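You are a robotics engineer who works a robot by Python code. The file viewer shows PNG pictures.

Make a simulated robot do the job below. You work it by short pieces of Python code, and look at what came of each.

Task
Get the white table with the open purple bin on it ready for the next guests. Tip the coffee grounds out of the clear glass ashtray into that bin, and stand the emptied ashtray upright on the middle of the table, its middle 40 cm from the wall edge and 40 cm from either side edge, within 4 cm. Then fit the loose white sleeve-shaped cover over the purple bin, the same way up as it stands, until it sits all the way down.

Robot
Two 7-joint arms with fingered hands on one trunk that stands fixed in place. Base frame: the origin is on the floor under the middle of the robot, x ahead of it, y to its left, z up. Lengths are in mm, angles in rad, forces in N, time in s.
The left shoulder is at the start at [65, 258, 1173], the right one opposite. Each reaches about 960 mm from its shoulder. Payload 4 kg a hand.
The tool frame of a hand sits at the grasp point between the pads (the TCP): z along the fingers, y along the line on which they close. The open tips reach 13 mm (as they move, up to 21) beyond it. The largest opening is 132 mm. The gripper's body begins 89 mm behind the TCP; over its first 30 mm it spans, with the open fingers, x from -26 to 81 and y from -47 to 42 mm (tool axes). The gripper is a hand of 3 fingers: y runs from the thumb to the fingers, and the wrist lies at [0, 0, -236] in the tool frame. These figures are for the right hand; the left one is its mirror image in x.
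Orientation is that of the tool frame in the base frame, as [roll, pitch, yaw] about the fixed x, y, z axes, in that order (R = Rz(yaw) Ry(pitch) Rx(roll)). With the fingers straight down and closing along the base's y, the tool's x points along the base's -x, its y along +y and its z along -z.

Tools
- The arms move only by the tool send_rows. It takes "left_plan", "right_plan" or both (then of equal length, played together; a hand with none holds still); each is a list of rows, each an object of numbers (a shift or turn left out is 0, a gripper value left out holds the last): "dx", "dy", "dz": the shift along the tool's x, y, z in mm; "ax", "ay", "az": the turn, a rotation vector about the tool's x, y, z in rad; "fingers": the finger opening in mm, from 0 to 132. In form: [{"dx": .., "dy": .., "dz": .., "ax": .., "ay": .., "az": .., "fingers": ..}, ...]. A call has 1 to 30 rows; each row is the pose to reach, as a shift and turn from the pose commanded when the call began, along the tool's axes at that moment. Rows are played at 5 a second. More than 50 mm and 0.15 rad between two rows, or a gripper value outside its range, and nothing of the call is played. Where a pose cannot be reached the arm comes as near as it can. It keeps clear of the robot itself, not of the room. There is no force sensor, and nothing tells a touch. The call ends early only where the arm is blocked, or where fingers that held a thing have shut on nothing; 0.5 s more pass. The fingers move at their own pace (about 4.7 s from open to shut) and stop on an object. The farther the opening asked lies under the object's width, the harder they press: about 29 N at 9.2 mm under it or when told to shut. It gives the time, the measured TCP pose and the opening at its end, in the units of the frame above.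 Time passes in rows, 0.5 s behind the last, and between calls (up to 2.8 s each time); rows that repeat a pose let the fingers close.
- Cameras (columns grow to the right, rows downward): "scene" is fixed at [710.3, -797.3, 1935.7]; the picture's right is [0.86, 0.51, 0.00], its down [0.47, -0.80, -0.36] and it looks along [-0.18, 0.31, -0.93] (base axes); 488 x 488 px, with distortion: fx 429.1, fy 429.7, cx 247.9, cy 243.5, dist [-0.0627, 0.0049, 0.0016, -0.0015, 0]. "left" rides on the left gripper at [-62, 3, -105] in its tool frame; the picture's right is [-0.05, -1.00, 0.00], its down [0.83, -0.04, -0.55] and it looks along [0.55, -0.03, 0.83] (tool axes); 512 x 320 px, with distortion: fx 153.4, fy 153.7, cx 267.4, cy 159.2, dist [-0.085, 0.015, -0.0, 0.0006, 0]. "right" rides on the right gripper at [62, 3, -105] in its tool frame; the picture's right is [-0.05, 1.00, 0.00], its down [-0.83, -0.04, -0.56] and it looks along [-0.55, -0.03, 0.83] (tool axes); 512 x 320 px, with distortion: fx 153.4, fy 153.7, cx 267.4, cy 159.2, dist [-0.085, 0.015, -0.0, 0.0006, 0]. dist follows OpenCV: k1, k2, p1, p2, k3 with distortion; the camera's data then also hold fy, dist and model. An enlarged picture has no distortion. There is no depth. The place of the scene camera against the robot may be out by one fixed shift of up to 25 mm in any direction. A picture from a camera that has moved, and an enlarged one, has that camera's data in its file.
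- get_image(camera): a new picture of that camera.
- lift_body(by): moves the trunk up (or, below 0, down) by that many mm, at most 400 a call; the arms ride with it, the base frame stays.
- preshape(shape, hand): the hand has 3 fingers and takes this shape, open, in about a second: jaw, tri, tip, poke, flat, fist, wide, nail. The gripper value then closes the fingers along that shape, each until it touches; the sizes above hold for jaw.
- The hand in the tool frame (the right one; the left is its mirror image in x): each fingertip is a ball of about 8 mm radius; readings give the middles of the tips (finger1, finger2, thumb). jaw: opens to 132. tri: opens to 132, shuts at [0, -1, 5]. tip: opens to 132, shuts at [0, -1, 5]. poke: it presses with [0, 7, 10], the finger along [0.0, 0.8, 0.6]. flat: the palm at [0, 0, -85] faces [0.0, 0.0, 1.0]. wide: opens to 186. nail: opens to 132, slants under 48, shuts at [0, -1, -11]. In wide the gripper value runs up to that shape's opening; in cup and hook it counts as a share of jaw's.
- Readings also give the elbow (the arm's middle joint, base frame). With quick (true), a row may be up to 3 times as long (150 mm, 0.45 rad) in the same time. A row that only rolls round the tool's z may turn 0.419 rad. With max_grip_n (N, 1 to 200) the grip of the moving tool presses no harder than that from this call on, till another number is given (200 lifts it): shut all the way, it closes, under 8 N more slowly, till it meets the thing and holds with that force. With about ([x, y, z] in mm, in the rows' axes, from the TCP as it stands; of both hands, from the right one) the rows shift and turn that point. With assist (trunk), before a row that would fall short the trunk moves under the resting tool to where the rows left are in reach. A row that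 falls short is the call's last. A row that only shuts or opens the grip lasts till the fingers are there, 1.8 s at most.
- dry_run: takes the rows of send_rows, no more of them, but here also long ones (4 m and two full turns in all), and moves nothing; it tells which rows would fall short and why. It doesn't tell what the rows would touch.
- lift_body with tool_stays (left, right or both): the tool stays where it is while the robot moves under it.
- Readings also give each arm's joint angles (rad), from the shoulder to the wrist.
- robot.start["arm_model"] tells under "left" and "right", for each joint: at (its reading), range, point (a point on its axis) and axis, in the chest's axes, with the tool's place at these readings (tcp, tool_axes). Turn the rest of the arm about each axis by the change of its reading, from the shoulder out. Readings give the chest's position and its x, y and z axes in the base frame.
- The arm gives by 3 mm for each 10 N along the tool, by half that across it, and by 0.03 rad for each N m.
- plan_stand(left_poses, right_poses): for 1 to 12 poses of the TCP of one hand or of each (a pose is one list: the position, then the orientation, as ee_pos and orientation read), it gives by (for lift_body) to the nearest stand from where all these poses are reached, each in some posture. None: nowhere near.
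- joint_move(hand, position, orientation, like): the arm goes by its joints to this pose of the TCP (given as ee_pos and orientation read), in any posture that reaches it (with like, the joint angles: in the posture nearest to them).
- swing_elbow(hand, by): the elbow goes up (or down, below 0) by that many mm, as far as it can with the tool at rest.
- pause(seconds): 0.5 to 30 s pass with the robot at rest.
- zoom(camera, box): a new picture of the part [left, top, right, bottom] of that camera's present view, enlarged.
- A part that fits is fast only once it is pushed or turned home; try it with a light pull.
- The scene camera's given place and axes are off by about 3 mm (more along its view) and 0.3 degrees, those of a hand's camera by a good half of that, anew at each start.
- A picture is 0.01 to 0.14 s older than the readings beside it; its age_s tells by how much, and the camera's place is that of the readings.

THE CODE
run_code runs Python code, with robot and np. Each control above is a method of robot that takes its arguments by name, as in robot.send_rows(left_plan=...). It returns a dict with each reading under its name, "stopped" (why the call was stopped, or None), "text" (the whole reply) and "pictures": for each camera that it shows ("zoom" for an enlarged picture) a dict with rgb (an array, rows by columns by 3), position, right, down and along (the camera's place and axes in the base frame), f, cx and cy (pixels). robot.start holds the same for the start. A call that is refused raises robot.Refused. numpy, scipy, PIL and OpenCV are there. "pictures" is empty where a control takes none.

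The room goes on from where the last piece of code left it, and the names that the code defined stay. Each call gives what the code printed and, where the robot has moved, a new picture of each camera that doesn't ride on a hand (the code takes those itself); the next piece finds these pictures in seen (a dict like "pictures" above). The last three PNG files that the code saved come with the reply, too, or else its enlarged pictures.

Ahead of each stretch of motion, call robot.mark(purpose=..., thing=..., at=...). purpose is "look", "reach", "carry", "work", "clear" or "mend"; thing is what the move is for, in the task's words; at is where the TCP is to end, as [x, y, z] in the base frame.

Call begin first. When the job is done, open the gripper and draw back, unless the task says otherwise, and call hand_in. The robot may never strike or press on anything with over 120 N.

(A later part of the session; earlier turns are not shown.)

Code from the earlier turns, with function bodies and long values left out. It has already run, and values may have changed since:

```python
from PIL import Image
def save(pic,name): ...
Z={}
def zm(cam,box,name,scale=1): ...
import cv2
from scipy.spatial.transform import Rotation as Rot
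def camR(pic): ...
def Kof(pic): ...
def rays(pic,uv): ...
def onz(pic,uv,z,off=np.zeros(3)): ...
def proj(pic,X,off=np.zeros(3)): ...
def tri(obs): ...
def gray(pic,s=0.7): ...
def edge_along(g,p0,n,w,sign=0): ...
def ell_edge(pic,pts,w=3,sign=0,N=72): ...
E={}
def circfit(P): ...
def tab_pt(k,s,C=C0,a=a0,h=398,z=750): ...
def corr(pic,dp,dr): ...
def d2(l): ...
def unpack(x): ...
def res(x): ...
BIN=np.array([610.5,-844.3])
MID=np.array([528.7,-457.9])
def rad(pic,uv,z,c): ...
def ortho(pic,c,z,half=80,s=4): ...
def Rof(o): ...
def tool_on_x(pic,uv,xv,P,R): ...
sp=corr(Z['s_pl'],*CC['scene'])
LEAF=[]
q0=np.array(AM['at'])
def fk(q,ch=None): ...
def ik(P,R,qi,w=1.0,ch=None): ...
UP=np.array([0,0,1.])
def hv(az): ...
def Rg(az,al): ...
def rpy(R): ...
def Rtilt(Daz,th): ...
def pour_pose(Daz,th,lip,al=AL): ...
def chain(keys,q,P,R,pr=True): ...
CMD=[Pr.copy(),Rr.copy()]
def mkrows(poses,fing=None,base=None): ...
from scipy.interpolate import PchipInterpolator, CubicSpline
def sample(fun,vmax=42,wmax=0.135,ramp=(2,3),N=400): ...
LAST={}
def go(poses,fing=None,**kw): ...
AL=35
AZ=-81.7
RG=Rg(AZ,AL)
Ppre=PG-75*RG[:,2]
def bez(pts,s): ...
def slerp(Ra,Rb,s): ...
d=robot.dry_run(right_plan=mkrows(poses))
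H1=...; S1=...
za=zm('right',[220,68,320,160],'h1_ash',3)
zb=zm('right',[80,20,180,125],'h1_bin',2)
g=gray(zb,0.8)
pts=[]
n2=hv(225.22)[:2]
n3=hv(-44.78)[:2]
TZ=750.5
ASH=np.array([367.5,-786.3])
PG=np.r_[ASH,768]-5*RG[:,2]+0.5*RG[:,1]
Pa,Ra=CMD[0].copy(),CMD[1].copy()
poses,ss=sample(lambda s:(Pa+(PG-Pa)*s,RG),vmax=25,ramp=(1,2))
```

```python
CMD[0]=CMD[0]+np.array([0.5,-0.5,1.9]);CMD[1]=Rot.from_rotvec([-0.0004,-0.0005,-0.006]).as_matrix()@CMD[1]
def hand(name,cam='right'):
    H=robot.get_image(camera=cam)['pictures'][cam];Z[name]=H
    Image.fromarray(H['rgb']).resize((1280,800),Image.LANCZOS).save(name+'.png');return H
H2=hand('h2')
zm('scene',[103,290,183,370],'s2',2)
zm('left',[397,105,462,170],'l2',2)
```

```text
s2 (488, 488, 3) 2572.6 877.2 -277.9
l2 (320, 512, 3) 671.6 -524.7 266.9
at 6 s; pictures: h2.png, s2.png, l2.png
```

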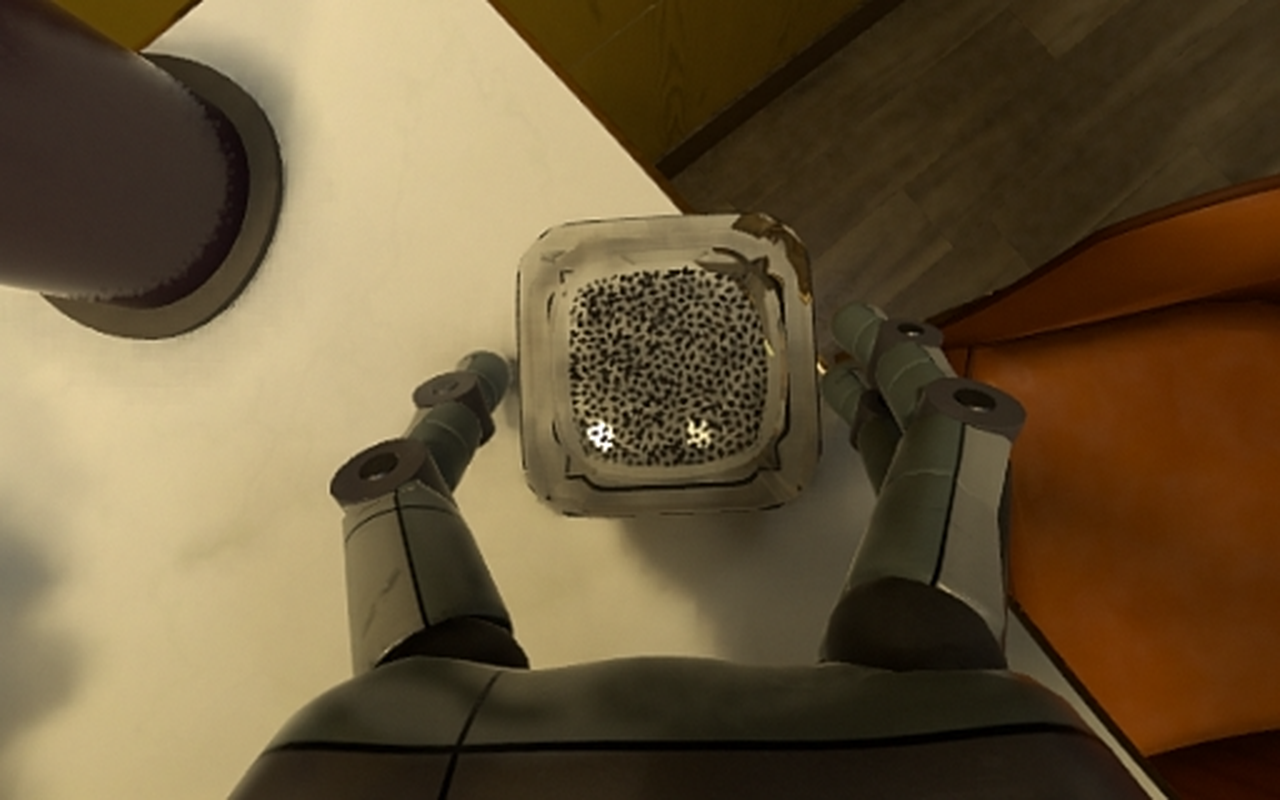

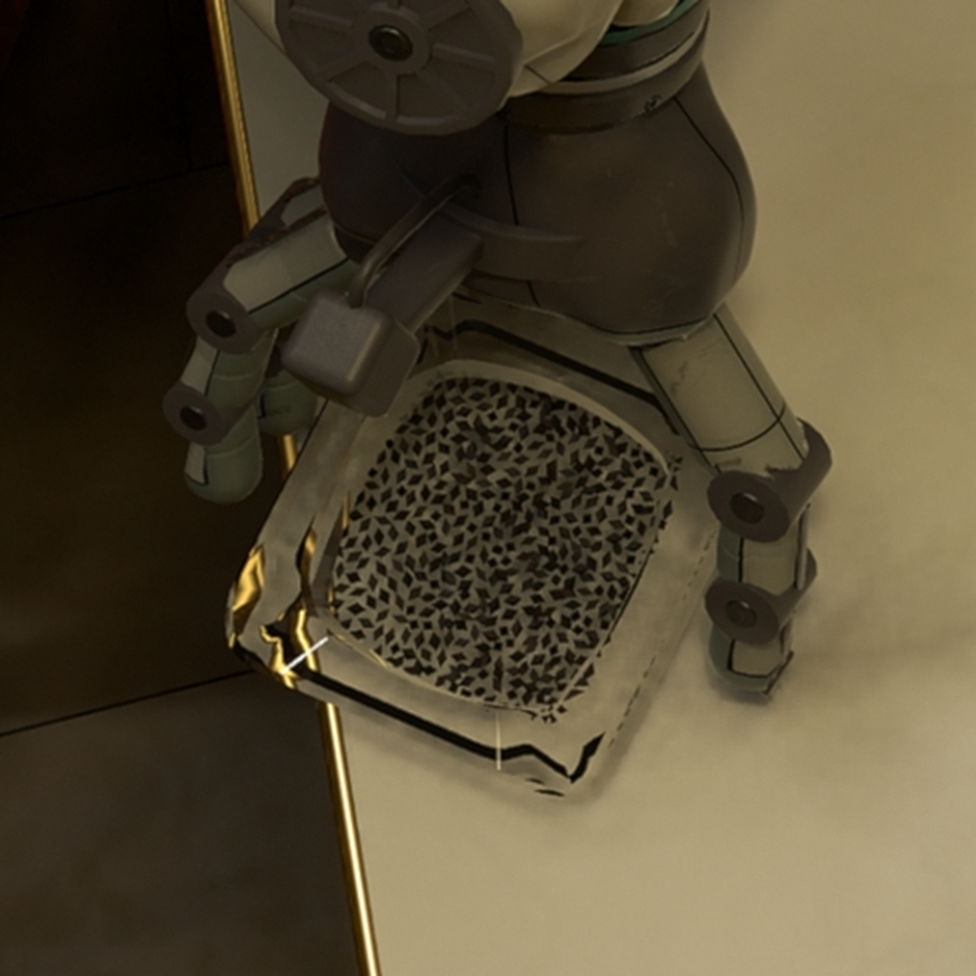

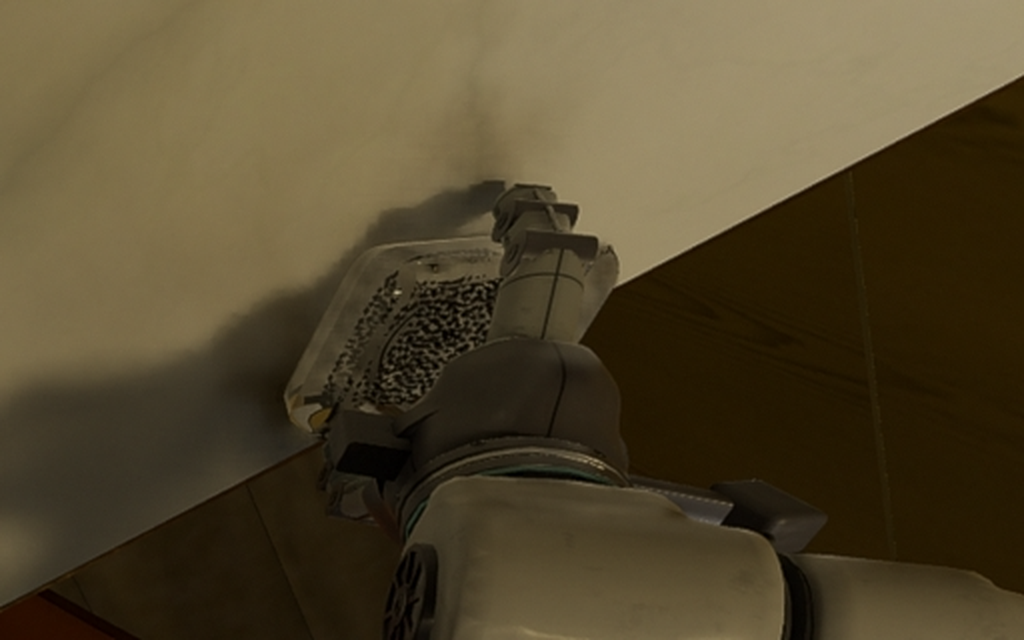

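```python
zc=zm('right',[197,75,337,215],'h2_ash',3)
def ortho2(pic,c,R,half=70,s=5):
    g=np.arange(-half,half,1/s);X,Y=np.meshgrid(g,-g)
    W=c+np.c_[X.ravel(),Y.ravel(),np.zeros(X.size)]@R.T
    uv=proj(pic,W).astype(np.float32)
    return cv2.remap(pic['rgb'],uv[:,0].reshape(X.shape),uv[:,1].reshape(X.shape),cv2.INTER_CUBIC)
RA=np.c_[hv(AZ-90),hv(AZ),UP]
rows=[]
for z in [776,780]:
    ims=[ortho2(q,np.r_[ASH,z],RA,60,5) for q in [za,zc]]
    for im in ims:
        for v in (-47,47):
            cv2.line(im,(300+v*5,0),(300+v*5,599),(255,0,0),1);cv2.line(im,(0,300+v*5),(599,300+v*5),(255,0,0),1)
    rows.append(np.hstack(ims))
Image.fromarray(np.vstack(rows)).save('o.png')
```

```text
h2_ash (320, 512, 3) 338.0 257.0 193.4
at 6 s; pictures: h2_ash.png, o.png
```

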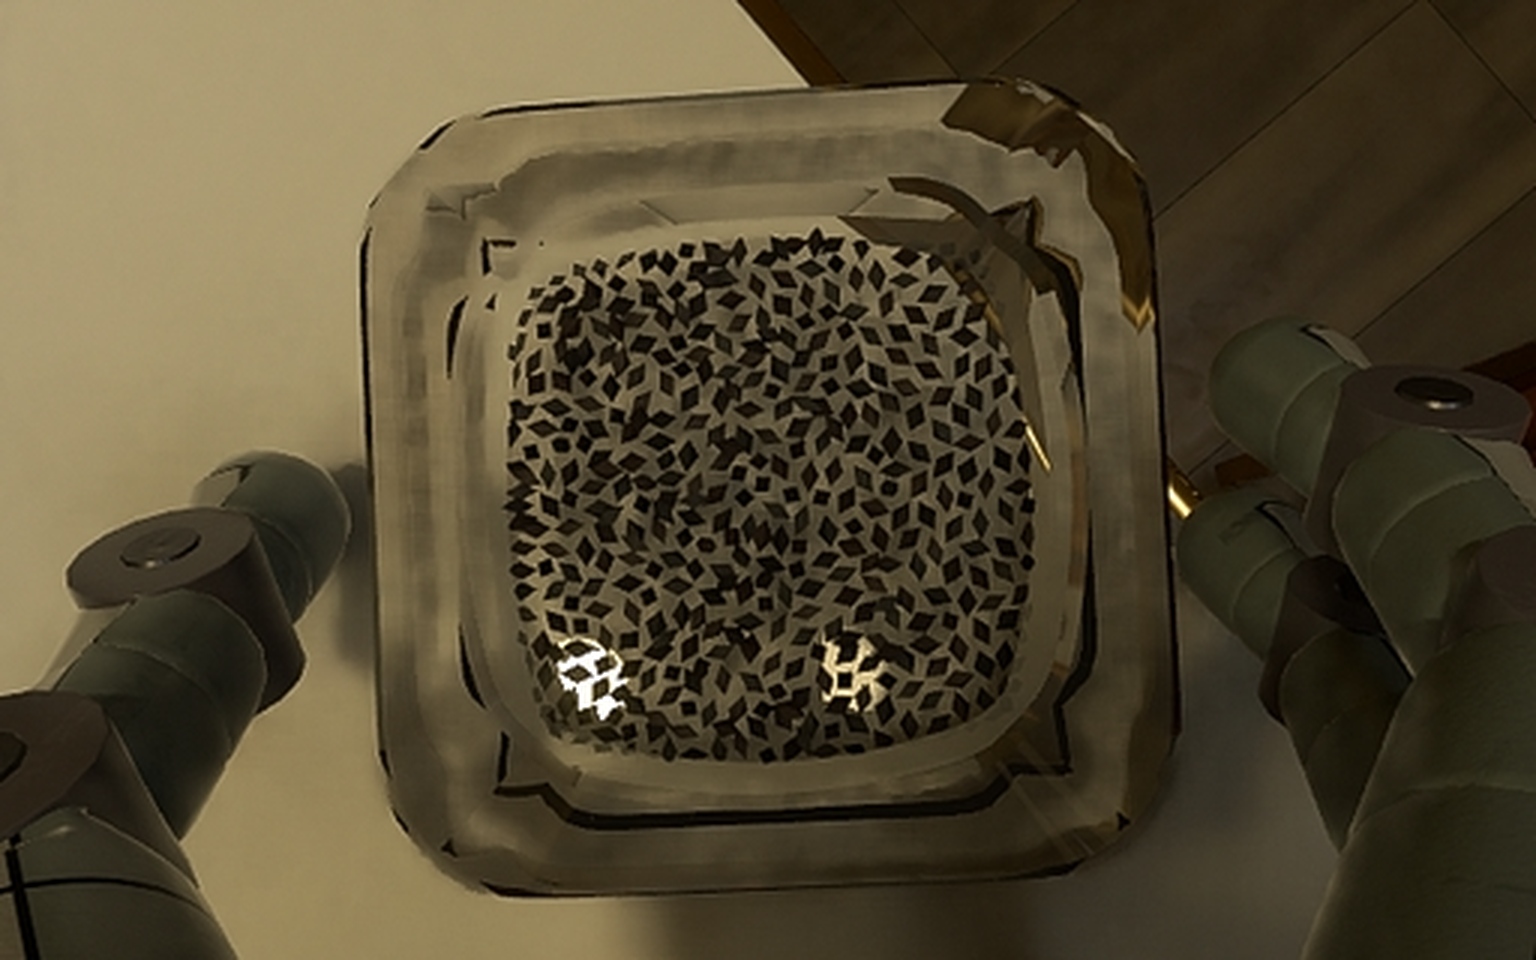

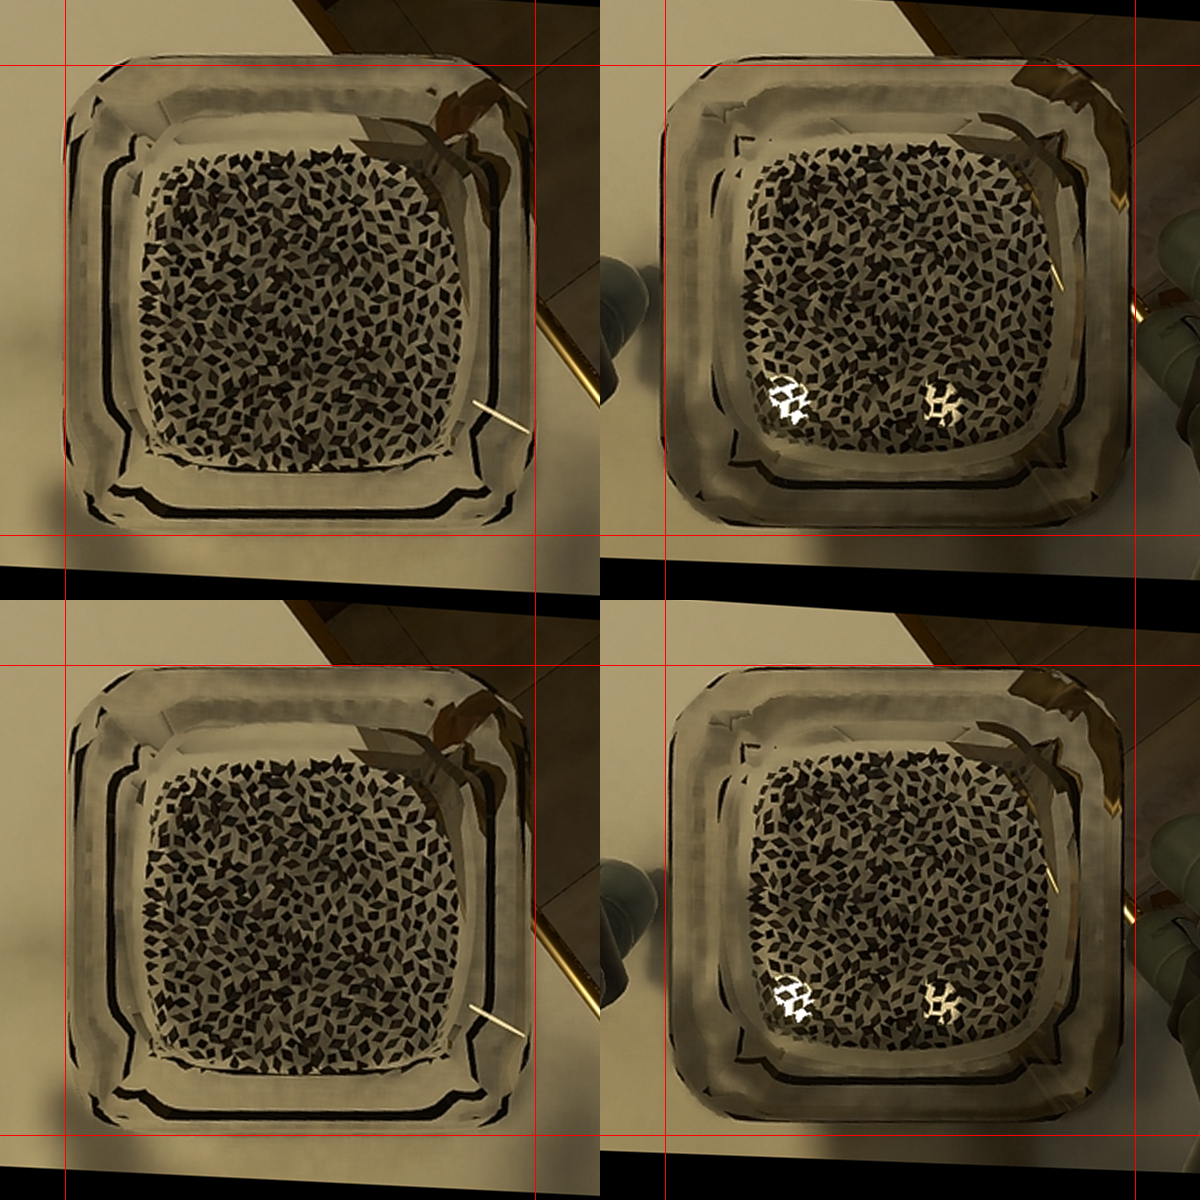

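```python
def hand_spheres(chain_y=(55,61,61,26)):
    zs=[5,-20,-50,-88];rs=[8.5,11,12,11];S=[]
    for x_,sg in [(12,1),(-12,1),(0,-1)]:
        for i in range(3):
            for t in np.linspace(0,1,5):
                S.append([x_,sg*(chain_y[i]*(1-t)+chain_y[i+1]*t),zs[i]*(1-t)+zs[i+1]*t,rs[i]*(1-t)+rs[i+1]*t])
    for y in (-20,0,16): S.append([0,y,-112,29])
    S+= [[0,0,-150,42],[0,0,-190,52],[0,0,-236,65],[66,3,-110,19],[45,3,-112,12]]
    return np.array(S)
HS=hand_spheres()
def ash_pts():
    o=[]
    for a in range(0,360,5):
        d=hv(a);c=np.sign(d+1e-9)*27;c[2]=0
        o.append(c+20*d)
    for t in np.linspace(-27,27,12): o+=[[47,t,0],[-47,t,0],[t,47,0],[t,-47,0]]
    return np.vstack([np.array(o)+[0,0,h] for h in (0,13,26)])
AP=ash_pts()
AL=30;ASH2=ASH+1.5*hv(AZ)[:2]
RG=Rg(AZ,AL);PG=np.r_[ASH2,766]-5*RG[:,2]
RA0=np.c_[hv(AZ),hv(AZ+90),UP]   # ashtray frame: x forward, y left, z up, origin bottom centre
AinT=(RG.T@(np.r_[ASH2,TZ]-PG),RG.T@RA0)
LIP=np.array([54/2**.5,-54/2**.5,23])
def ash2tool(Pa,Ra):
    R=Ra@AinT[1].T;return Pa-R@AinT[0],R
def pour_pose(Daz,th,lip):
    Ra=Rtilt(Daz,th)@np.c_[hv(Daz+45),hv(Daz+135),UP]
    return ash2tool(np.array(lip)-Ra@LIP,Ra)
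def dcyl(X,c,r,ztop):
    dr=np.linalg.norm(X[:,:2]-c,axis=1)-r;dz=X[:,2]-ztop
    return np.where((dr<0)&(dz<0),np.maximum(dr,dz),np.hypot(np.maximum(dr,0),np.maximum(dz,0)))
def dtube(X,c=BIN,ri=46.3,ro=50,ztop=896.5):
    rr=np.linalg.norm(X[:,:2]-c,axis=1);dr=np.maximum(ri-rr,rr-ro);dz=X[:,2]-ztop
    return np.where((dr<0)&(dz<0),np.maximum(dr,dz),np.hypot(np.maximum(dr,0),np.maximum(dz,0)))
def clear_bin(P,R):
    return (dtube(HS[:,:3]@R.T+P)-HS[:,3]).min(),dtube((AP@AinT[1].T+AinT[0])@R.T+P).min()
for th in [0,15,30,45,60,75,90,105,120,135,150]:
    out=[]
    for off in [-20,-10,0,10]:
        for z in range(870,960):
            P,R=pour_pose(-170,th,np.r_[BIN,z]+off*hv(-170));c=clear_bin(P,R)
            if min(c)>5: break
        out.append((off,z,np.round(c).tolist()))
    print(th,out,'wrist',(P-236*R[:,2]).round())
keys=[(PG,RG),(np.array([400,-779,930.]),Rg(-75,AL))]+[pour_pose(d,t,np.r_[BIN,z]-8*hv(d)) for d,t,z in [(-115,10,935),(-135,25,920),(-155,50,912),(-168,75,908),(-175,100,910),(-178,125,915),(-180,145,920)]]
print(robot.dry_run(right_plan=mkrows(keys))['text'])
chain(keys,np.array(LAST['r']['right_joint angles']),*CMD)
```

```text
0 [(-20, 925, [11.0, 6.0]), (-10, 925, [8.0, 6.0]), (0, 925, [7.0, 6.0]), (10, 925, [6.0, 6.0])] wrist [ 723. -738. 1126.]
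15 [(-20, 921, [14.0, 6.0]), (-10, 919, [9.0, 5.0]), (0, 918, [6.0, 5.0]), (10, 918, [6.0, 6.0])] wrist [ 667. -748. 1148.]
30 [(-20, 917, [15.0, 5.0]), (-10, 914, [11.0, 6.0]), (0, 911, [6.0, 6.0]), (10, 911, [6.0, 8.0])] wrist [ 606. -759. 1155.]
45 [(-20, 914, [14.0, 6.0]), (-10, 908, [11.0, 5.0]), (0, 904, [6.0, 6.0]), (10, 904, [5.0, 9.0])] wrist [ 543. -770. 1145.]
60 [(-20, 911, [13.0, 5.0]), (-10, 902, [8.0, 5.0]), (0, 898, [6.0, 7.0]), (10, 898, [6.0, 11.0])] wrist [ 483. -780. 1119.]
75 [(-20, 908, [11.0, 5.0]), (-10, 897, [5.0, 7.0]), (0, 897, [5.0, 12.0]), (10, 899, [6.0, 18.0])] wrist [ 430. -790. 1086.]
90 [(-20, 905, [10.0, 5.0]), (-10, 901, [6.0, 12.0]), (0, 901, [6.0, 20.0]), (10, 901, [5.0, 25.0])] wrist [ 388. -797. 1040.]
105 [(-20, 906, [5.0, 12.0]), (-10, 906, [5.0, 17.0]), (0, 906, [5.0, 26.0]), (10, 905, [5.0, 26.0])] wrist [ 359. -802.  987.]
120 [(-20, 915, [6.0, 25.0]), (-10, 914, [6.0, 29.0]), (0, 912, [5.0, 32.0]), (10, 911, [5.0, 28.0])] wrist [ 346. -804.  931.]
135 [(-20, 926, [6.0, 35.0]), (-10, 923, [5.0, 39.0]), (0, 920, [5.0, 36.0]), (10, 918, [6.0, 31.0])] wrist [ 349. -804.  874.]
150 [(-20, 939, [5.0, 45.0]), (-10, 935, [5.0, 47.0]), (0, 931, [6.0, 42.0]), (10, 926, [6.0, 36.0])] wrist [ 368. -801.  821.]
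every row is in reach
right fingertips at the last pose, as now bent (base frame): [[616.0, -806.0, 924.0], [611.0, -791.0, 942.0], [541.0, -887.0, 983.0]]
[ 367. -785.  770.] [ 0.38  1.77 -0.89  1.45 -1.91  0.8  -0.04] 0.0 elb [  75. -595. 1218.] wr [ 350. -668.  975.] 539
[ 400. -779.  930.] [ 0.5   2.01 -0.81  1.56 -1.65  0.93 -0.34] 0.0 elb [  45. -574. 1296.] wr [ 369. -665. 1135.] 511
[ 636. -786.  942.] [ 1.33  1.05 -0.62  0.63 -2.33  1.35 -0.88] 0.0 elb [ 245. -542. 1123.] wr [ 580. -708. 1158.] 685
[ 652. -801.  941.] [ 1.62  0.87 -0.32  0.11 -2.67  1.24 -0.76] 0.6 elb [ 294. -510. 1176.] wr [ 584. -749. 1161.] 716
[ 652. -823.  953.] [ 1.31  1.04 -0.35  0.37 -2.08  1.15 -0.38] 0.0 elb [ 243. -544. 1124.] wr [ 523. -791. 1148.] 704
[ 635. -837.  961.] [ 0.58  1.17  0.    0.78 -1.56  0.78 -0.13] 0.0 elb [ 146. -570. 1065.] wr [ 445. -792. 1095.] 662
[ 612. -842.  965.] [ 0.26  0.89  0.48  0.97 -1.31  0.51 -0.4 ] 0.0 elb [ 112. -530.  974.] wr [ 389. -778. 1012.] 635
[ 589. -843.  963.] [ 0.49  0.53  0.81  0.89 -1.02  0.66 -1.04] 0.0 elb [ 174. -448.  913.] wr [ 371. -767.  913.] 649
[ 575. -843.  955.] [ 0.69  0.47  0.97  0.62 -0.78  0.96 -1.4 ] 0.0 elb [ 226. -434.  930.] wr [ 389. -759.  835.] 687
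at 6 s; pictures: scene
```

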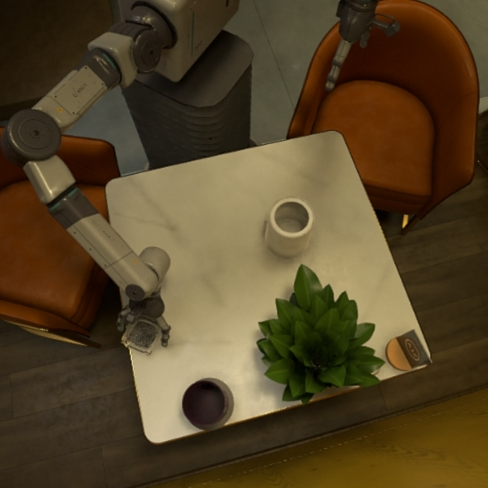

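```python
AL=35;RG=Rg(AZ,AL);PG=np.r_[ASH2,766.3]-5*RG[:,2]+0.2*RG[:,1]
print(PG-CMD[0])
r=go([(PG,RG),(PG,RG)],[102,80],max_grip_n=25)
H3=hand('h3')
zc=zm('right',[197,75,337,215],'h3_ash',3)
P,R=LAST['P'],LAST['R'];print(np.array(r['right_fingertips'])@R.T+P)
im=ortho2(zc,np.r_[ASH2,775.5],RA,70,6)
for v in (-47,47):
    cv2.line(im,(420+v*6,0),(420+v*6,839),(255,0,0),2);cv2.line(im,(0,420+v*6),(839,420+v*6),(255,0,0),2)
Image.fromarray(im).save('o.png')
```

```text
[ 0.01 -0.94 -3.6 ]
clock: 7.4
left_ee_pos: [531.7, -98.6, 1224.0]
left_orientation: [3.139, -0.002, -3.141]
left_opening: 131.9
left_shape: jaw
left_fingertips: [[-11.5, 74.2, 5.2], [11.8, 74.0, 4.9], [-0.2, -75.0, 4.2]]
left_joint angles: [2.08, -0.028, -1.189, 1.26, 1.81, -2.012, 2.981]
left_elbow: [380.9, 219.9, 1299.7]
right_ee_pos: [367.4, -785.6, 769.9]
right_orientation: [3.141, -0.609, -1.423]
right_opening: 84.1
right_shape: jaw
right_fingertips: [[12.2, 50.9, 4.9], [-11.6, 49.1, 4.4], [-0.5, -51.7, 4.7]]
right_joint angles: [0.4, 1.78, -0.908, 1.536, -2.084, 0.84, 0.126]
right_elbow: [73.0, -599.3, 1219.8]
right joints allow a turn about the tool's z of: [2.793, -3.142]
trunk travel left (down, up): [-208.0, 254.0]
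chest position: [29.9, -4.6, 1178.6]
chest axes: [[0.9857, 0.0005, -0.1688], [0.0, 1.0, 0.0029], [0.1688, -0.0028, 0.9857]]
err [ 0.3  -0.62 -0.5 ] [1.77 0.75 2.59]
h3_ash (320, 512, 3) 338.0 257.0 193.4
[[ 318.94 -805.75  772.88]
 [ 317.8  -785.89  759.68]
 [ 418.87 -780.26  765.73]]
at 7 s; pictures: scene, h3.png, h3_ash.png, o.png
```

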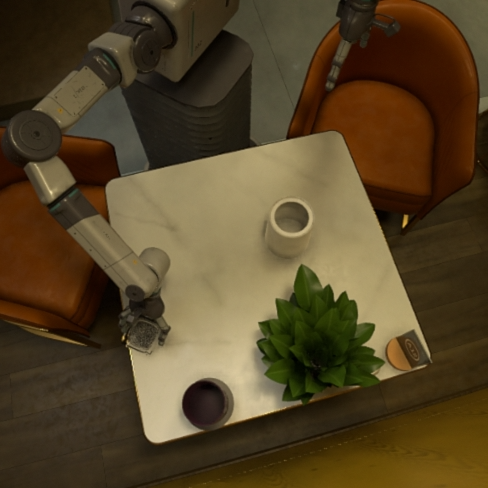

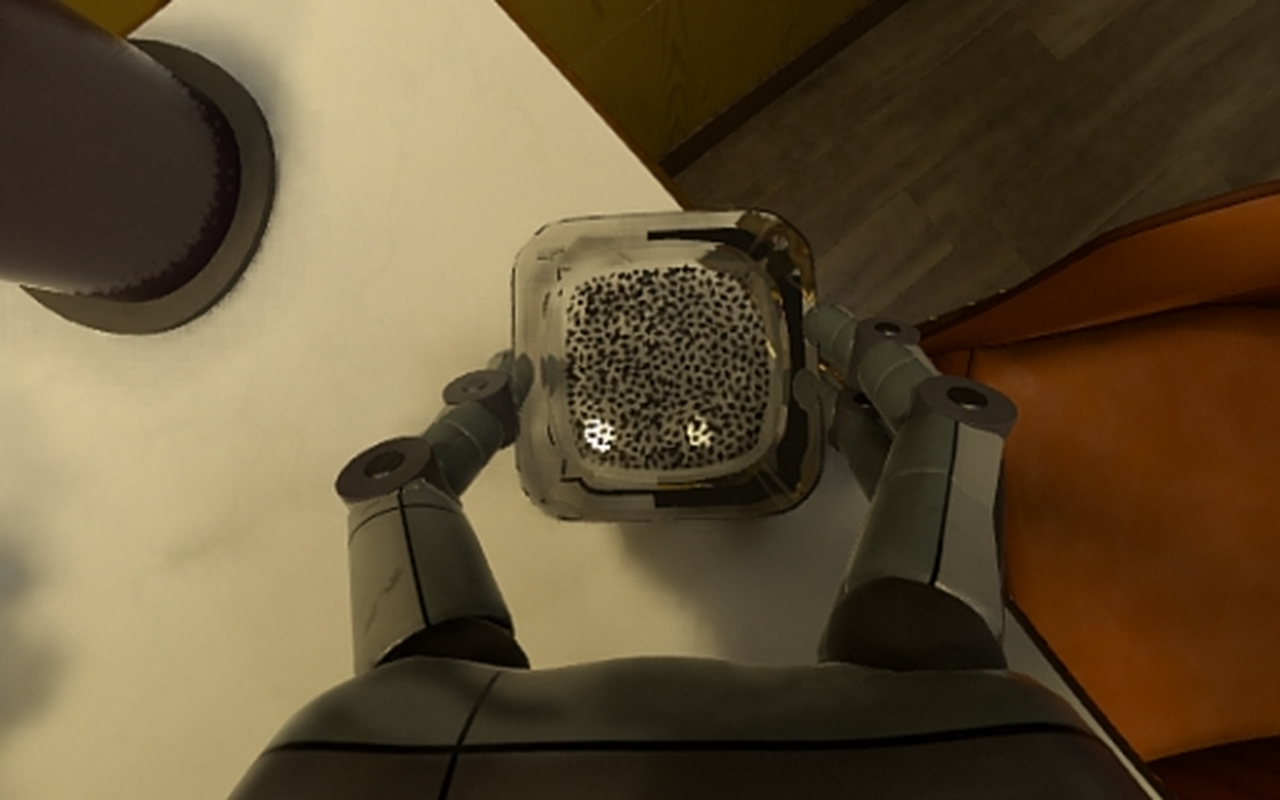

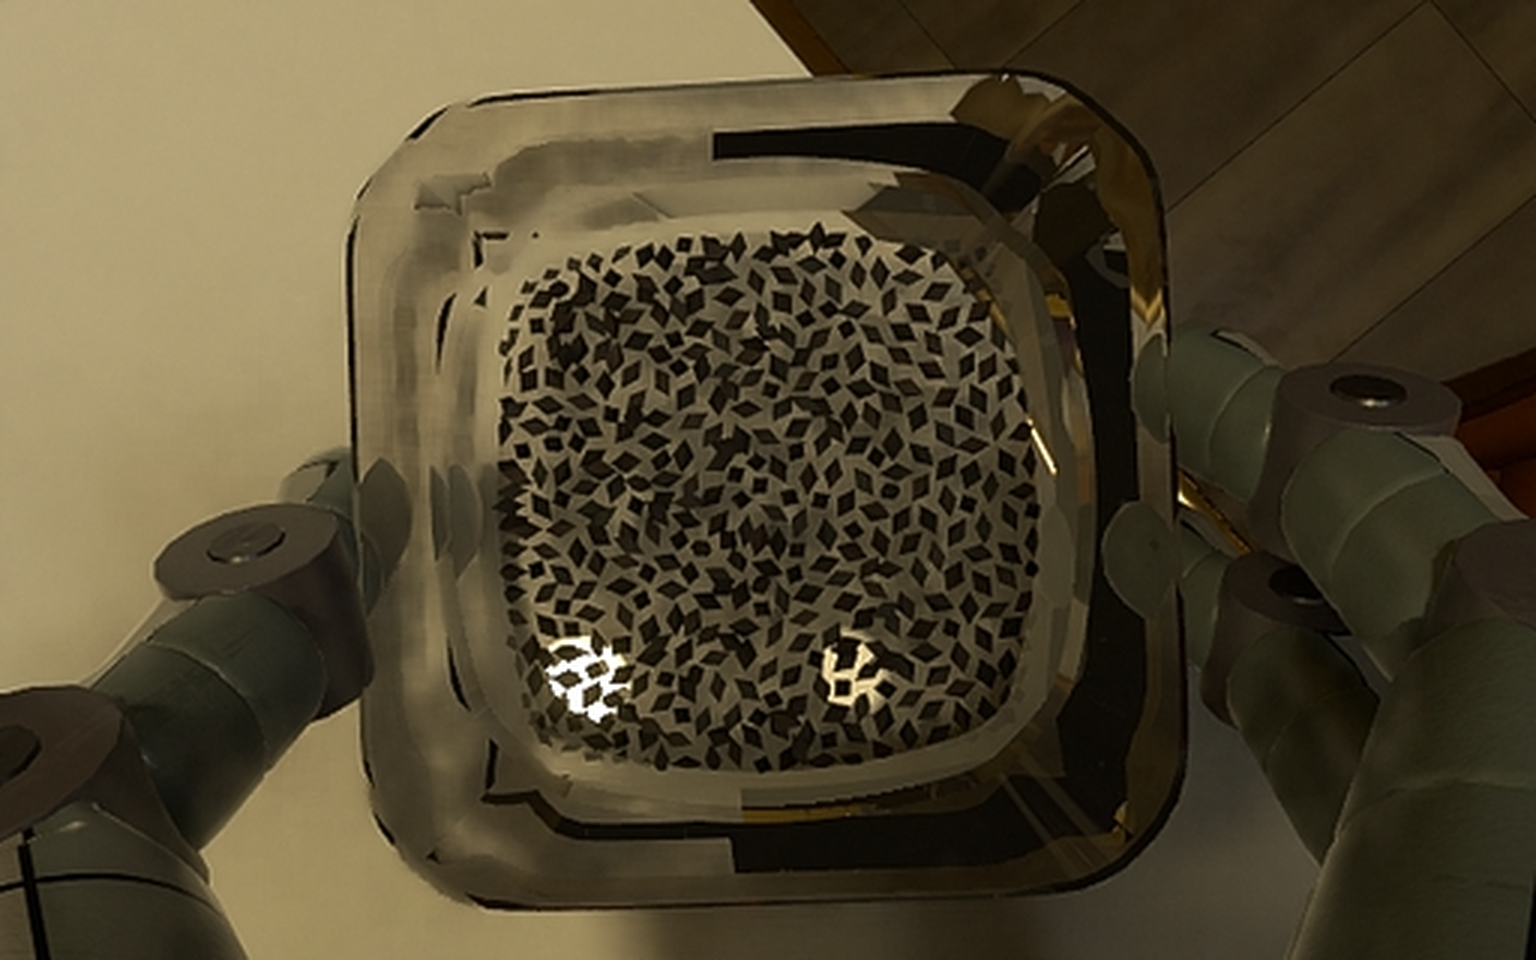

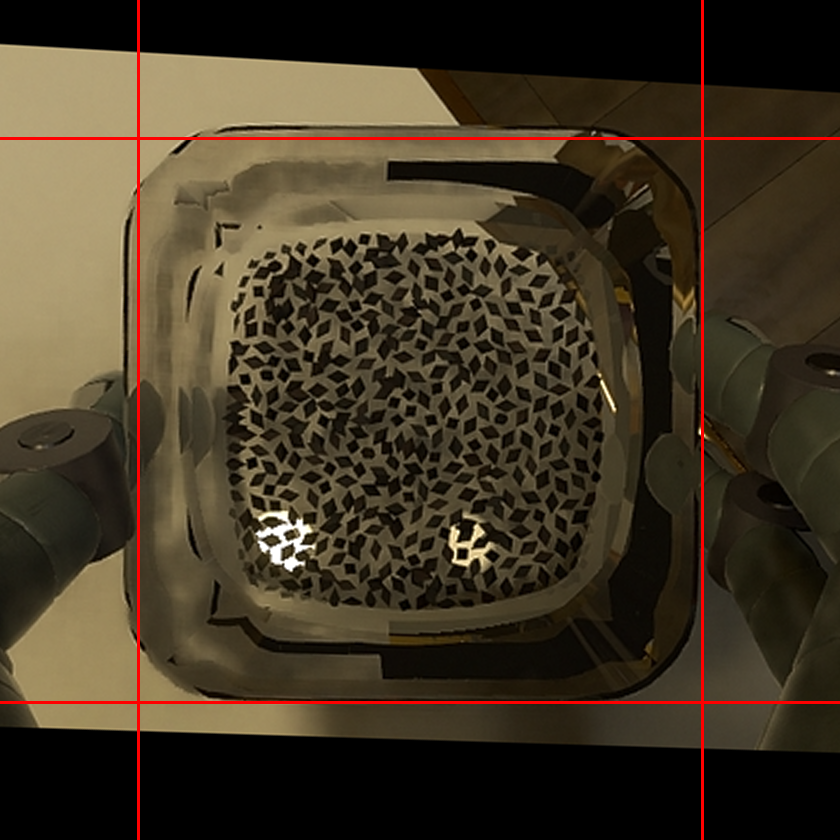

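```python
P,R=LAST['P'],LAST['R']
print(tool_on_x(H3,np.array([(473,386),(383,464)])/2.5,10,P,R),tool_on_x(H3,np.array([(887,329),(967,397)])/2.5,22,P,R))
HS=hand_spheres((51,59,58,26))
ASH3=ASH+1.2*hv(AZ)[:2]+1.2*hv(AZ+90)[:2]
AinT=(RG.T@(np.r_[ASH3,TZ]-P),RG.T@RA0);print(AinT[0])
AP=ash_pts();AP[:,2]*=30/26
LIP=np.array([52/2**.5,-52/2**.5,26])
#            th   Daz  offD offE  z
TB=np.array([[0, -108,-12, -8, 942],
             [15,-116,-12, -8, 930],
             [30,-128,-12, -6, 919],
             [45,-143,-12, -4, 912],
             [60,-155,-11, -1, 907],
             [75,-163,-10,  0, 904],
             [90,-168,-8,  0, 904],
             [105,-172,-6,  0, 908],
             [120,-175,-3,  0, 913],
             [135,-178,0,  0, 920],
             [150,-180,5,  0, 928]],float)
TBf=PchipInterpolator(TB[:,0],TB[:,1:])
def PP(th):
    d,oD,oE,z=TBf(th);return pour_pose(d,th,np.r_[BIN,z]+oD*hv(d)+oE*hv(d+90))
for th in range(0,151,10): print(th,np.round(clear_bin(*PP(th)),1),PP(th)[0])
Pa,Ra=CMD[0].copy(),CMD[1].copy();Pe,Re=PP(15)
def smooth(s): s=np.clip(s,0,1);return s*s*(3-2*s)
def carry(s):
    Pp=bez([Pa,Pa+[0,0,130],Pa+[40,0,215],Pe+[-110,10,35],Pe],s)
    d=(AZ-45)+(-116-(AZ-45))*smooth((s-0.15)/0.7);th=15*smooth((s-0.55)/0.45)
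    return Pp,pour_pose(d,th,[0,0,0])[1]
poses,ss=sample(carry,vmax=34,wmax=0.08,ramp=(3,3))
print(len(poses))
for a in poses: print(a[0],np.round(clear_bin(*a)),round(min(np.linalg.norm(((AP@AinT[1].T+AinT[0])@a[1].T+a[0])-l,axis=1).min() for l in LEAF)))
chain([poses[5],poses[-1]]+[PP(t) for t in range(30,151,15)],np.array(LAST['r']['right_joint angles']),*CMD)
print(robot.dry_run(right_plan=mkrows(poses+[PP(t) for t in range(30,151,15)]))['text'])
```

```text
[[ 10.   -54.53 -17.88]
 [ 10.   -61.81 -48.97]] [[ 22.    55.52 -19.45]
 [ 22.    56.08 -50.32]]
[-9.57 -1.2  16.99]
0 [21.5 19.5] [ 620.74 -779.8   935.4 ]
10 [18.4 14.1] [ 626.4  -780.61  936.5 ]
20 [15.9  8.8] [ 633.31 -784.13  937.84]
30 [13.6  5.1] [ 641.45 -791.37  939.53]
40 [12.1  4.1] [ 647.92 -801.46  942.74]
50 [10.4  3.6] [ 650.34 -812.65  946.09]
60 [10.2  4.7] [ 648.09 -823.25  949.17]
70 [10.1  6.4] [ 642.33 -830.69  951.58]
80 [10.4  9. ] [ 634.11 -835.65  954.56]
90 [ 8.4 11.5] [ 624.32 -839.12  956.5 ]
100 [ 7.7 15.3] [ 614.2  -841.47  959.15]
110 [ 7.5 21.8] [ 603.62 -842.93  961.12]
120 [ 7.4 29.9] [ 592.84 -843.64  961.77]
130 [ 7.3 33.1] [ 582.84 -843.51  961.97]
140 [ 7.8 35. ] [ 573.08 -842.91  961.35]
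150 [ 8.1 37. ] [ 563.33 -842.1   959.97]
15
[ 367.17 -784.98  778.63] [142. 144.] 261
[ 367.69 -784.97  795.08] [141. 144.] 256
[ 369.65 -784.93  819.69] [139. 142.] 249
[ 375.06 -784.74  852.15] [135. 136.] 241
[ 384.85 -784.3   883.54] [126. 127.] 232
[ 400.61 -783.47  912.35] [115. 111.] 219
[ 423.43 -782.22  935.87] [101.  91.] 203
[ 452.25 -780.75  951.47] [87. 70.] 183
[ 484.22 -779.44  958.93] [75. 53.] 160
[ 517.07 -778.59  960.07] [66. 44.] 134
[ 549.82 -778.41  956.79] [61. 35.] 105
[ 582.11 -779.04  950.47] [48. 22.] 79
[ 605.99 -780.16  944.3 ] [32. 16.] 62
[ 621.75 -781.26  939.66] [22. 13.] 50
[ 629.58 -781.93  937.21] [17. 11.] 45
[ 401. -783.  912.] [ 0.46  1.96 -0.77  1.58 -1.84  0.97 -0.13] 0.0 elb [  54. -579. 1283.] wr [ 376. -650. 1106.] 506
[ 630. -782.  937.] [ 1.19  1.11 -0.55  0.78 -2.27  1.32 -0.77] 0.0 elb [ 219. -554. 1110.] wr [ 562. -702. 1149.] 668
[ 641. -791.  940.] [ 1.36  1.08 -0.71  0.52 -2.06  1.25 -0.67] 0.0 elb [ 240. -546. 1130.] wr [ 557. -743. 1155.] 693
[ 650. -807.  944.] [ 1.37  1.09 -0.74  0.43 -1.86  1.15 -0.48] 0.0 elb [ 238. -548. 1132.] wr [ 537. -772. 1149.] 699
[ 648. -823.  949.] [ 1.15  1.19 -0.67  0.57 -1.6   0.97 -0.26] 0.0 elb [ 199. -565. 1114.] wr [ 499. -787. 1129.] 687
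[ 639. -833.  953.] [ 0.76  1.31 -0.51  0.77 -1.24  0.68 -0.16] 0.0 elb [ 145. -581. 1103.] wr [ 455. -789. 1096.] 665
[ 624. -839.  957.] [ 0.21  1.29 -0.08  0.94 -0.87  0.4  -0.34] 0.0 elb [ 101. -582. 1077.] wr [ 415. -786. 1052.] 646
[ 609. -842.  960.] [ 0.12  1.01  0.29  1.01 -0.81  0.34 -0.59] 0.0 elb [  87. -550.  999.] wr [ 386. -777. 1003.] 634
[ 593. -844.  962.] [ 0.26  0.72  0.52  1.01 -0.75  0.41 -0.93] 0.0 elb [ 114. -493.  931.] wr [ 370. -767.  948.] 635
[ 578. -843.  962.] [ 0.42  0.52  0.7   0.95 -0.65  0.57 -1.22] 0.0 elb [ 160. -443.  903.] wr [ 370. -755.  893.] 648
[ 563. -842.  960.] [ 0.57  0.45  0.82  0.8  -0.51  0.82 -1.42] 0.0 elb [ 201. -424.  909.] wr [ 384. -746.  840.] 672
every row is in reach
right fingertips at the last pose, as now bent (base frame): [[600.0, -813.0, 936.0], [594.0, -801.0, 956.0], [535.0, -879.0, 982.0]]
at 7 s; pictures: scene
```

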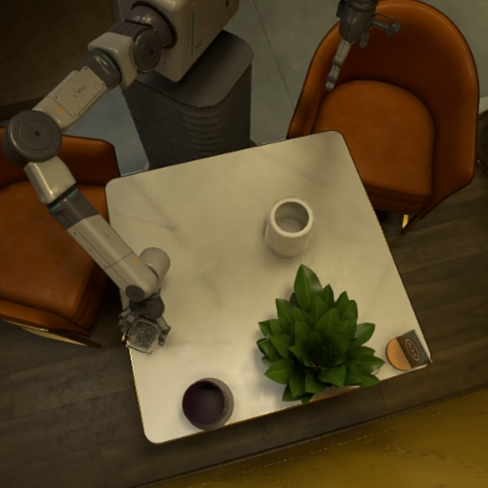

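```python
def outline(pts,z0,z1):
    pts=d2(pts);o=[]
    for a,b in zip(pts[:-1],pts[1:]):
        for t in np.linspace(0,1,4):
            for z in (z0,z1): o.append(onz(sp,[a+(b-a)*t],z)[0])
    return o
LP=np.array(LEAF+outline([(255,663),(190,690),(122,767),(190,810),(270,833)],975,995)+outline([(130,640),(104,667),(150,722)],895,915)+outline([(285,790),(310,917),(390,890)],995,1015)+outline([(270,835),(240,940),(350,940)],920,980)+outline([(130,533),(73,557),(125,637)],865,900)+outline([(240,510),(157,520),(220,630)],920,950)+outline([(290,300),(197,277),(212,410)],945,965)+outline([(500,220),(450,115),(363,56),(312,200),(345,320)],975,995))
def clear_leaf(P,R):
    X=HS[:,:3]@R.T+P;A=(AP@AinT[1].T+AinT[0])@R.T+P
    return (np.linalg.norm(X[:,None]-LP[None],axis=2)-HS[:,3:4]).min(),np.linalg.norm(A[:,None]-LP[None],axis=2).min()
print([ (th,np.round(clear_leaf(*PP(th))).tolist()) for th in range(10,91,10)])
TB=np.array([[0,  -95,-10, -8, 942],
             [15, -98,-10, -8, 930],
             [30,-103,-10, -5, 921],
             [45,-116,-10, -2, 914],
             [60,-138,-10,  0, 909],
             [75,-156,-9,  0, 905],
             [90,-166,-8,  0, 904],
             [105,-172,-6,  0, 908],
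             [120,-175,-3,  0, 913],
             [135,-178,0,  0, 920],
             [150,-180,5,  0, 928]],float)
TBf=PchipInterpolator(TB[:,0],TB[:,1:])
SH=fk(q0)[2][1]
for th in range(10,121,10):
    P_,R_=PP(th);print(th,np.round(clear_bin(P_,R_),1),np.round(clear_leaf(P_,R_)),round(np.linalg.norm(P_-236*R_[:,2]-SH)))
print()
for th in (15,30,45,60,75):
    d,oD,oE,z=TBf(th)
    print(th,[(d,int(clear_leaf(*pour_pose(d,th,np.r_[BIN,z]+oD*hv(d)+oE*hv(d+90)))[0])) for d in range(-80,-181,-10)])
```

```text
[(10, [21.0, 40.0]), (20, [26.0, 38.0]), (30, [42.0, 35.0]), (40, [67.0, 37.0]), (50, [91.0, 51.0]), (60, [97.0, 64.0]), (70, [99.0, 72.0]), (80, [101.0, 79.0]), (90, [103.0, 86.0])]
10 [17.7 13.9] [43. 56.] 642
20 [15.8  9.9] [40. 57.] 667
30 [14.3  7.6] [40. 56.] 692
40 [13.5  6.6] [48. 46.] 711
50 [13.5  6.9] [67. 46.] 719
60 [12.6  7.1] [94. 59.] 708
70 [11.6  8. ] [102.  75.] 688
80 [10.9  9.8] [102.  82.] 667
90 [ 8.4 11.5] [104.  88.] 650
100 [ 7.7 15.3] [104.  94.] 638
110 [ 7.5 21.8] [105. 101.] 633
120 [ 7.4 29.9] [108. 108.] 636

15 [(-80, 69), (-90, 54), (-100, 38), (-110, 28), (-120, 21), (-130, 26), (-140, 34), (-150, 32), (-160, 33), (-170, 32), (-180, 35)]
30 [(-80, 68), (-90, 54), (-100, 42), (-110, 37), (-120, 39), (-130, 46), (-140, 56), (-150, 61), (-160, 59), (-170, 55), (-180, 51)]
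45 [(-80, 67), (-90, 57), (-100, 52), (-110, 53), (-120, 58), (-130, 67), (-140, 78), (-150, 89), (-160, 88), (-170, 79), (-180, 70)]
60 [(-80, 71), (-90, 66), (-100, 65), (-110, 68), (-120, 75), (-130, 85), (-140, 96), (-150, 99), (-160, 97), (-170, 92), (-180, 84)]
75 [(-80, 82), (-90, 82), (-100, 84), (-110, 89), (-120, 95), (-130, 103), (-140, 108), (-150, 103), (-160, 101), (-170, 98), (-180, 93)]
at 7 s; pictures: none, as the robot has not moved
```

```python
TB[:,1]=[-95,-102,-119,-140,-154,-163,-168,-172,-175,-178,-180]
TBf=PchipInterpolator(TB[:,0],TB[:,1:])
Pa,Ra=CMD[0].copy(),CMD[1].copy();Pe,Re=PP(15)
def carry(s):
    Pp=bez([Pa,Pa+[0,0,130],Pa+[40,0,215],Pe+[-110,10,35],Pe],s)
    d=(AZ-45)+(-102-(AZ-45))*smooth((s-0.15)/0.7);th=15*smooth((s-0.6)/0.4)
    return Pp,pour_pose(d,th,[0,0,0])[1]
poses,ss=sample(carry,vmax=32,wmax=0.08,ramp=(3,3))
print(len(poses),np.min([clear_bin(*a) for a in poses],0),np.min([clear_leaf(*a) for a in poses],0))
d=robot.dry_run(right_plan=mkrows(poses+[PP(t) for t in range(30,151,15)]));print(d['text'])
if 'every row is in reach' in d['text']:
    robot.mark(purpose='carry',thing='clear glass ashtray to the purple bin',at=[float(v) for v in Pe])
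    r=go(poses,70,max_grip_n=25)
    H4=hand('h4');zm('right',[197,75,337,215],'h4_ash',2);zm('scene',[160,335,270,445],'s4',2)
```

```text
16 [16.65 11.82] [35.99 51.61]
every row is in reach
right fingertips at the last pose, as now bent (base frame): [[600.0, -813.0, 936.0], [594.0, -801.0, 956.0], [535.0, -879.0, 982.0]]
clock: 11.6
left_ee_pos: [533.4, -97.3, 1223.7]
left_orientation: [3.139, -0.002, -3.141]
left_opening: 131.9
left_shape: jaw
left_fingertips: [[-11.5, 74.2, 5.2], [11.8, 74.0, 4.9], [-0.2, -75.0, 4.2]]
left_joint angles: [2.08, -0.026, -1.187, 1.265, 1.812, -2.012, 2.985]
left_elbow: [377.8, 218.4, 1299.7]
right_ee_pos: [612.9, -780.8, 938.0]
right_orientation: [-2.945, -0.421, -1.086]
right_opening: 82.9
right_shape: jaw
right_fingertips: [[12.2, 50.9, 4.9], [-11.6, 49.1, 4.4], [0.1, -52.2, 3.8]]
right_joint angles: [0.941, 1.192, -0.314, 0.925, -2.155, 1.316, -1.023]
right_elbow: [181.8, -567.6, 1097.1]
right joints allow a turn about the tool's z of: [4.189, -1.92]
trunk travel left (down, up): [-208.0, 254.0]
chest position: [31.5, -3.9, 1179.1]
chest axes: [[0.9855, 0.0006, -0.1698], [0.0, 1.0, 0.0034], [0.1698, -0.0033, 0.9855]]
err [-0.61  0.32  0.79] [-6.47  1.62  6.54]
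h4_ash (320, 512, 3) 338.0 257.0 193.4
s4 (488, 488, 3) 1863.6 388.2 -397.7
at 12 s; pictures: scene, h4.png, h4_ash.png, s4.png
```

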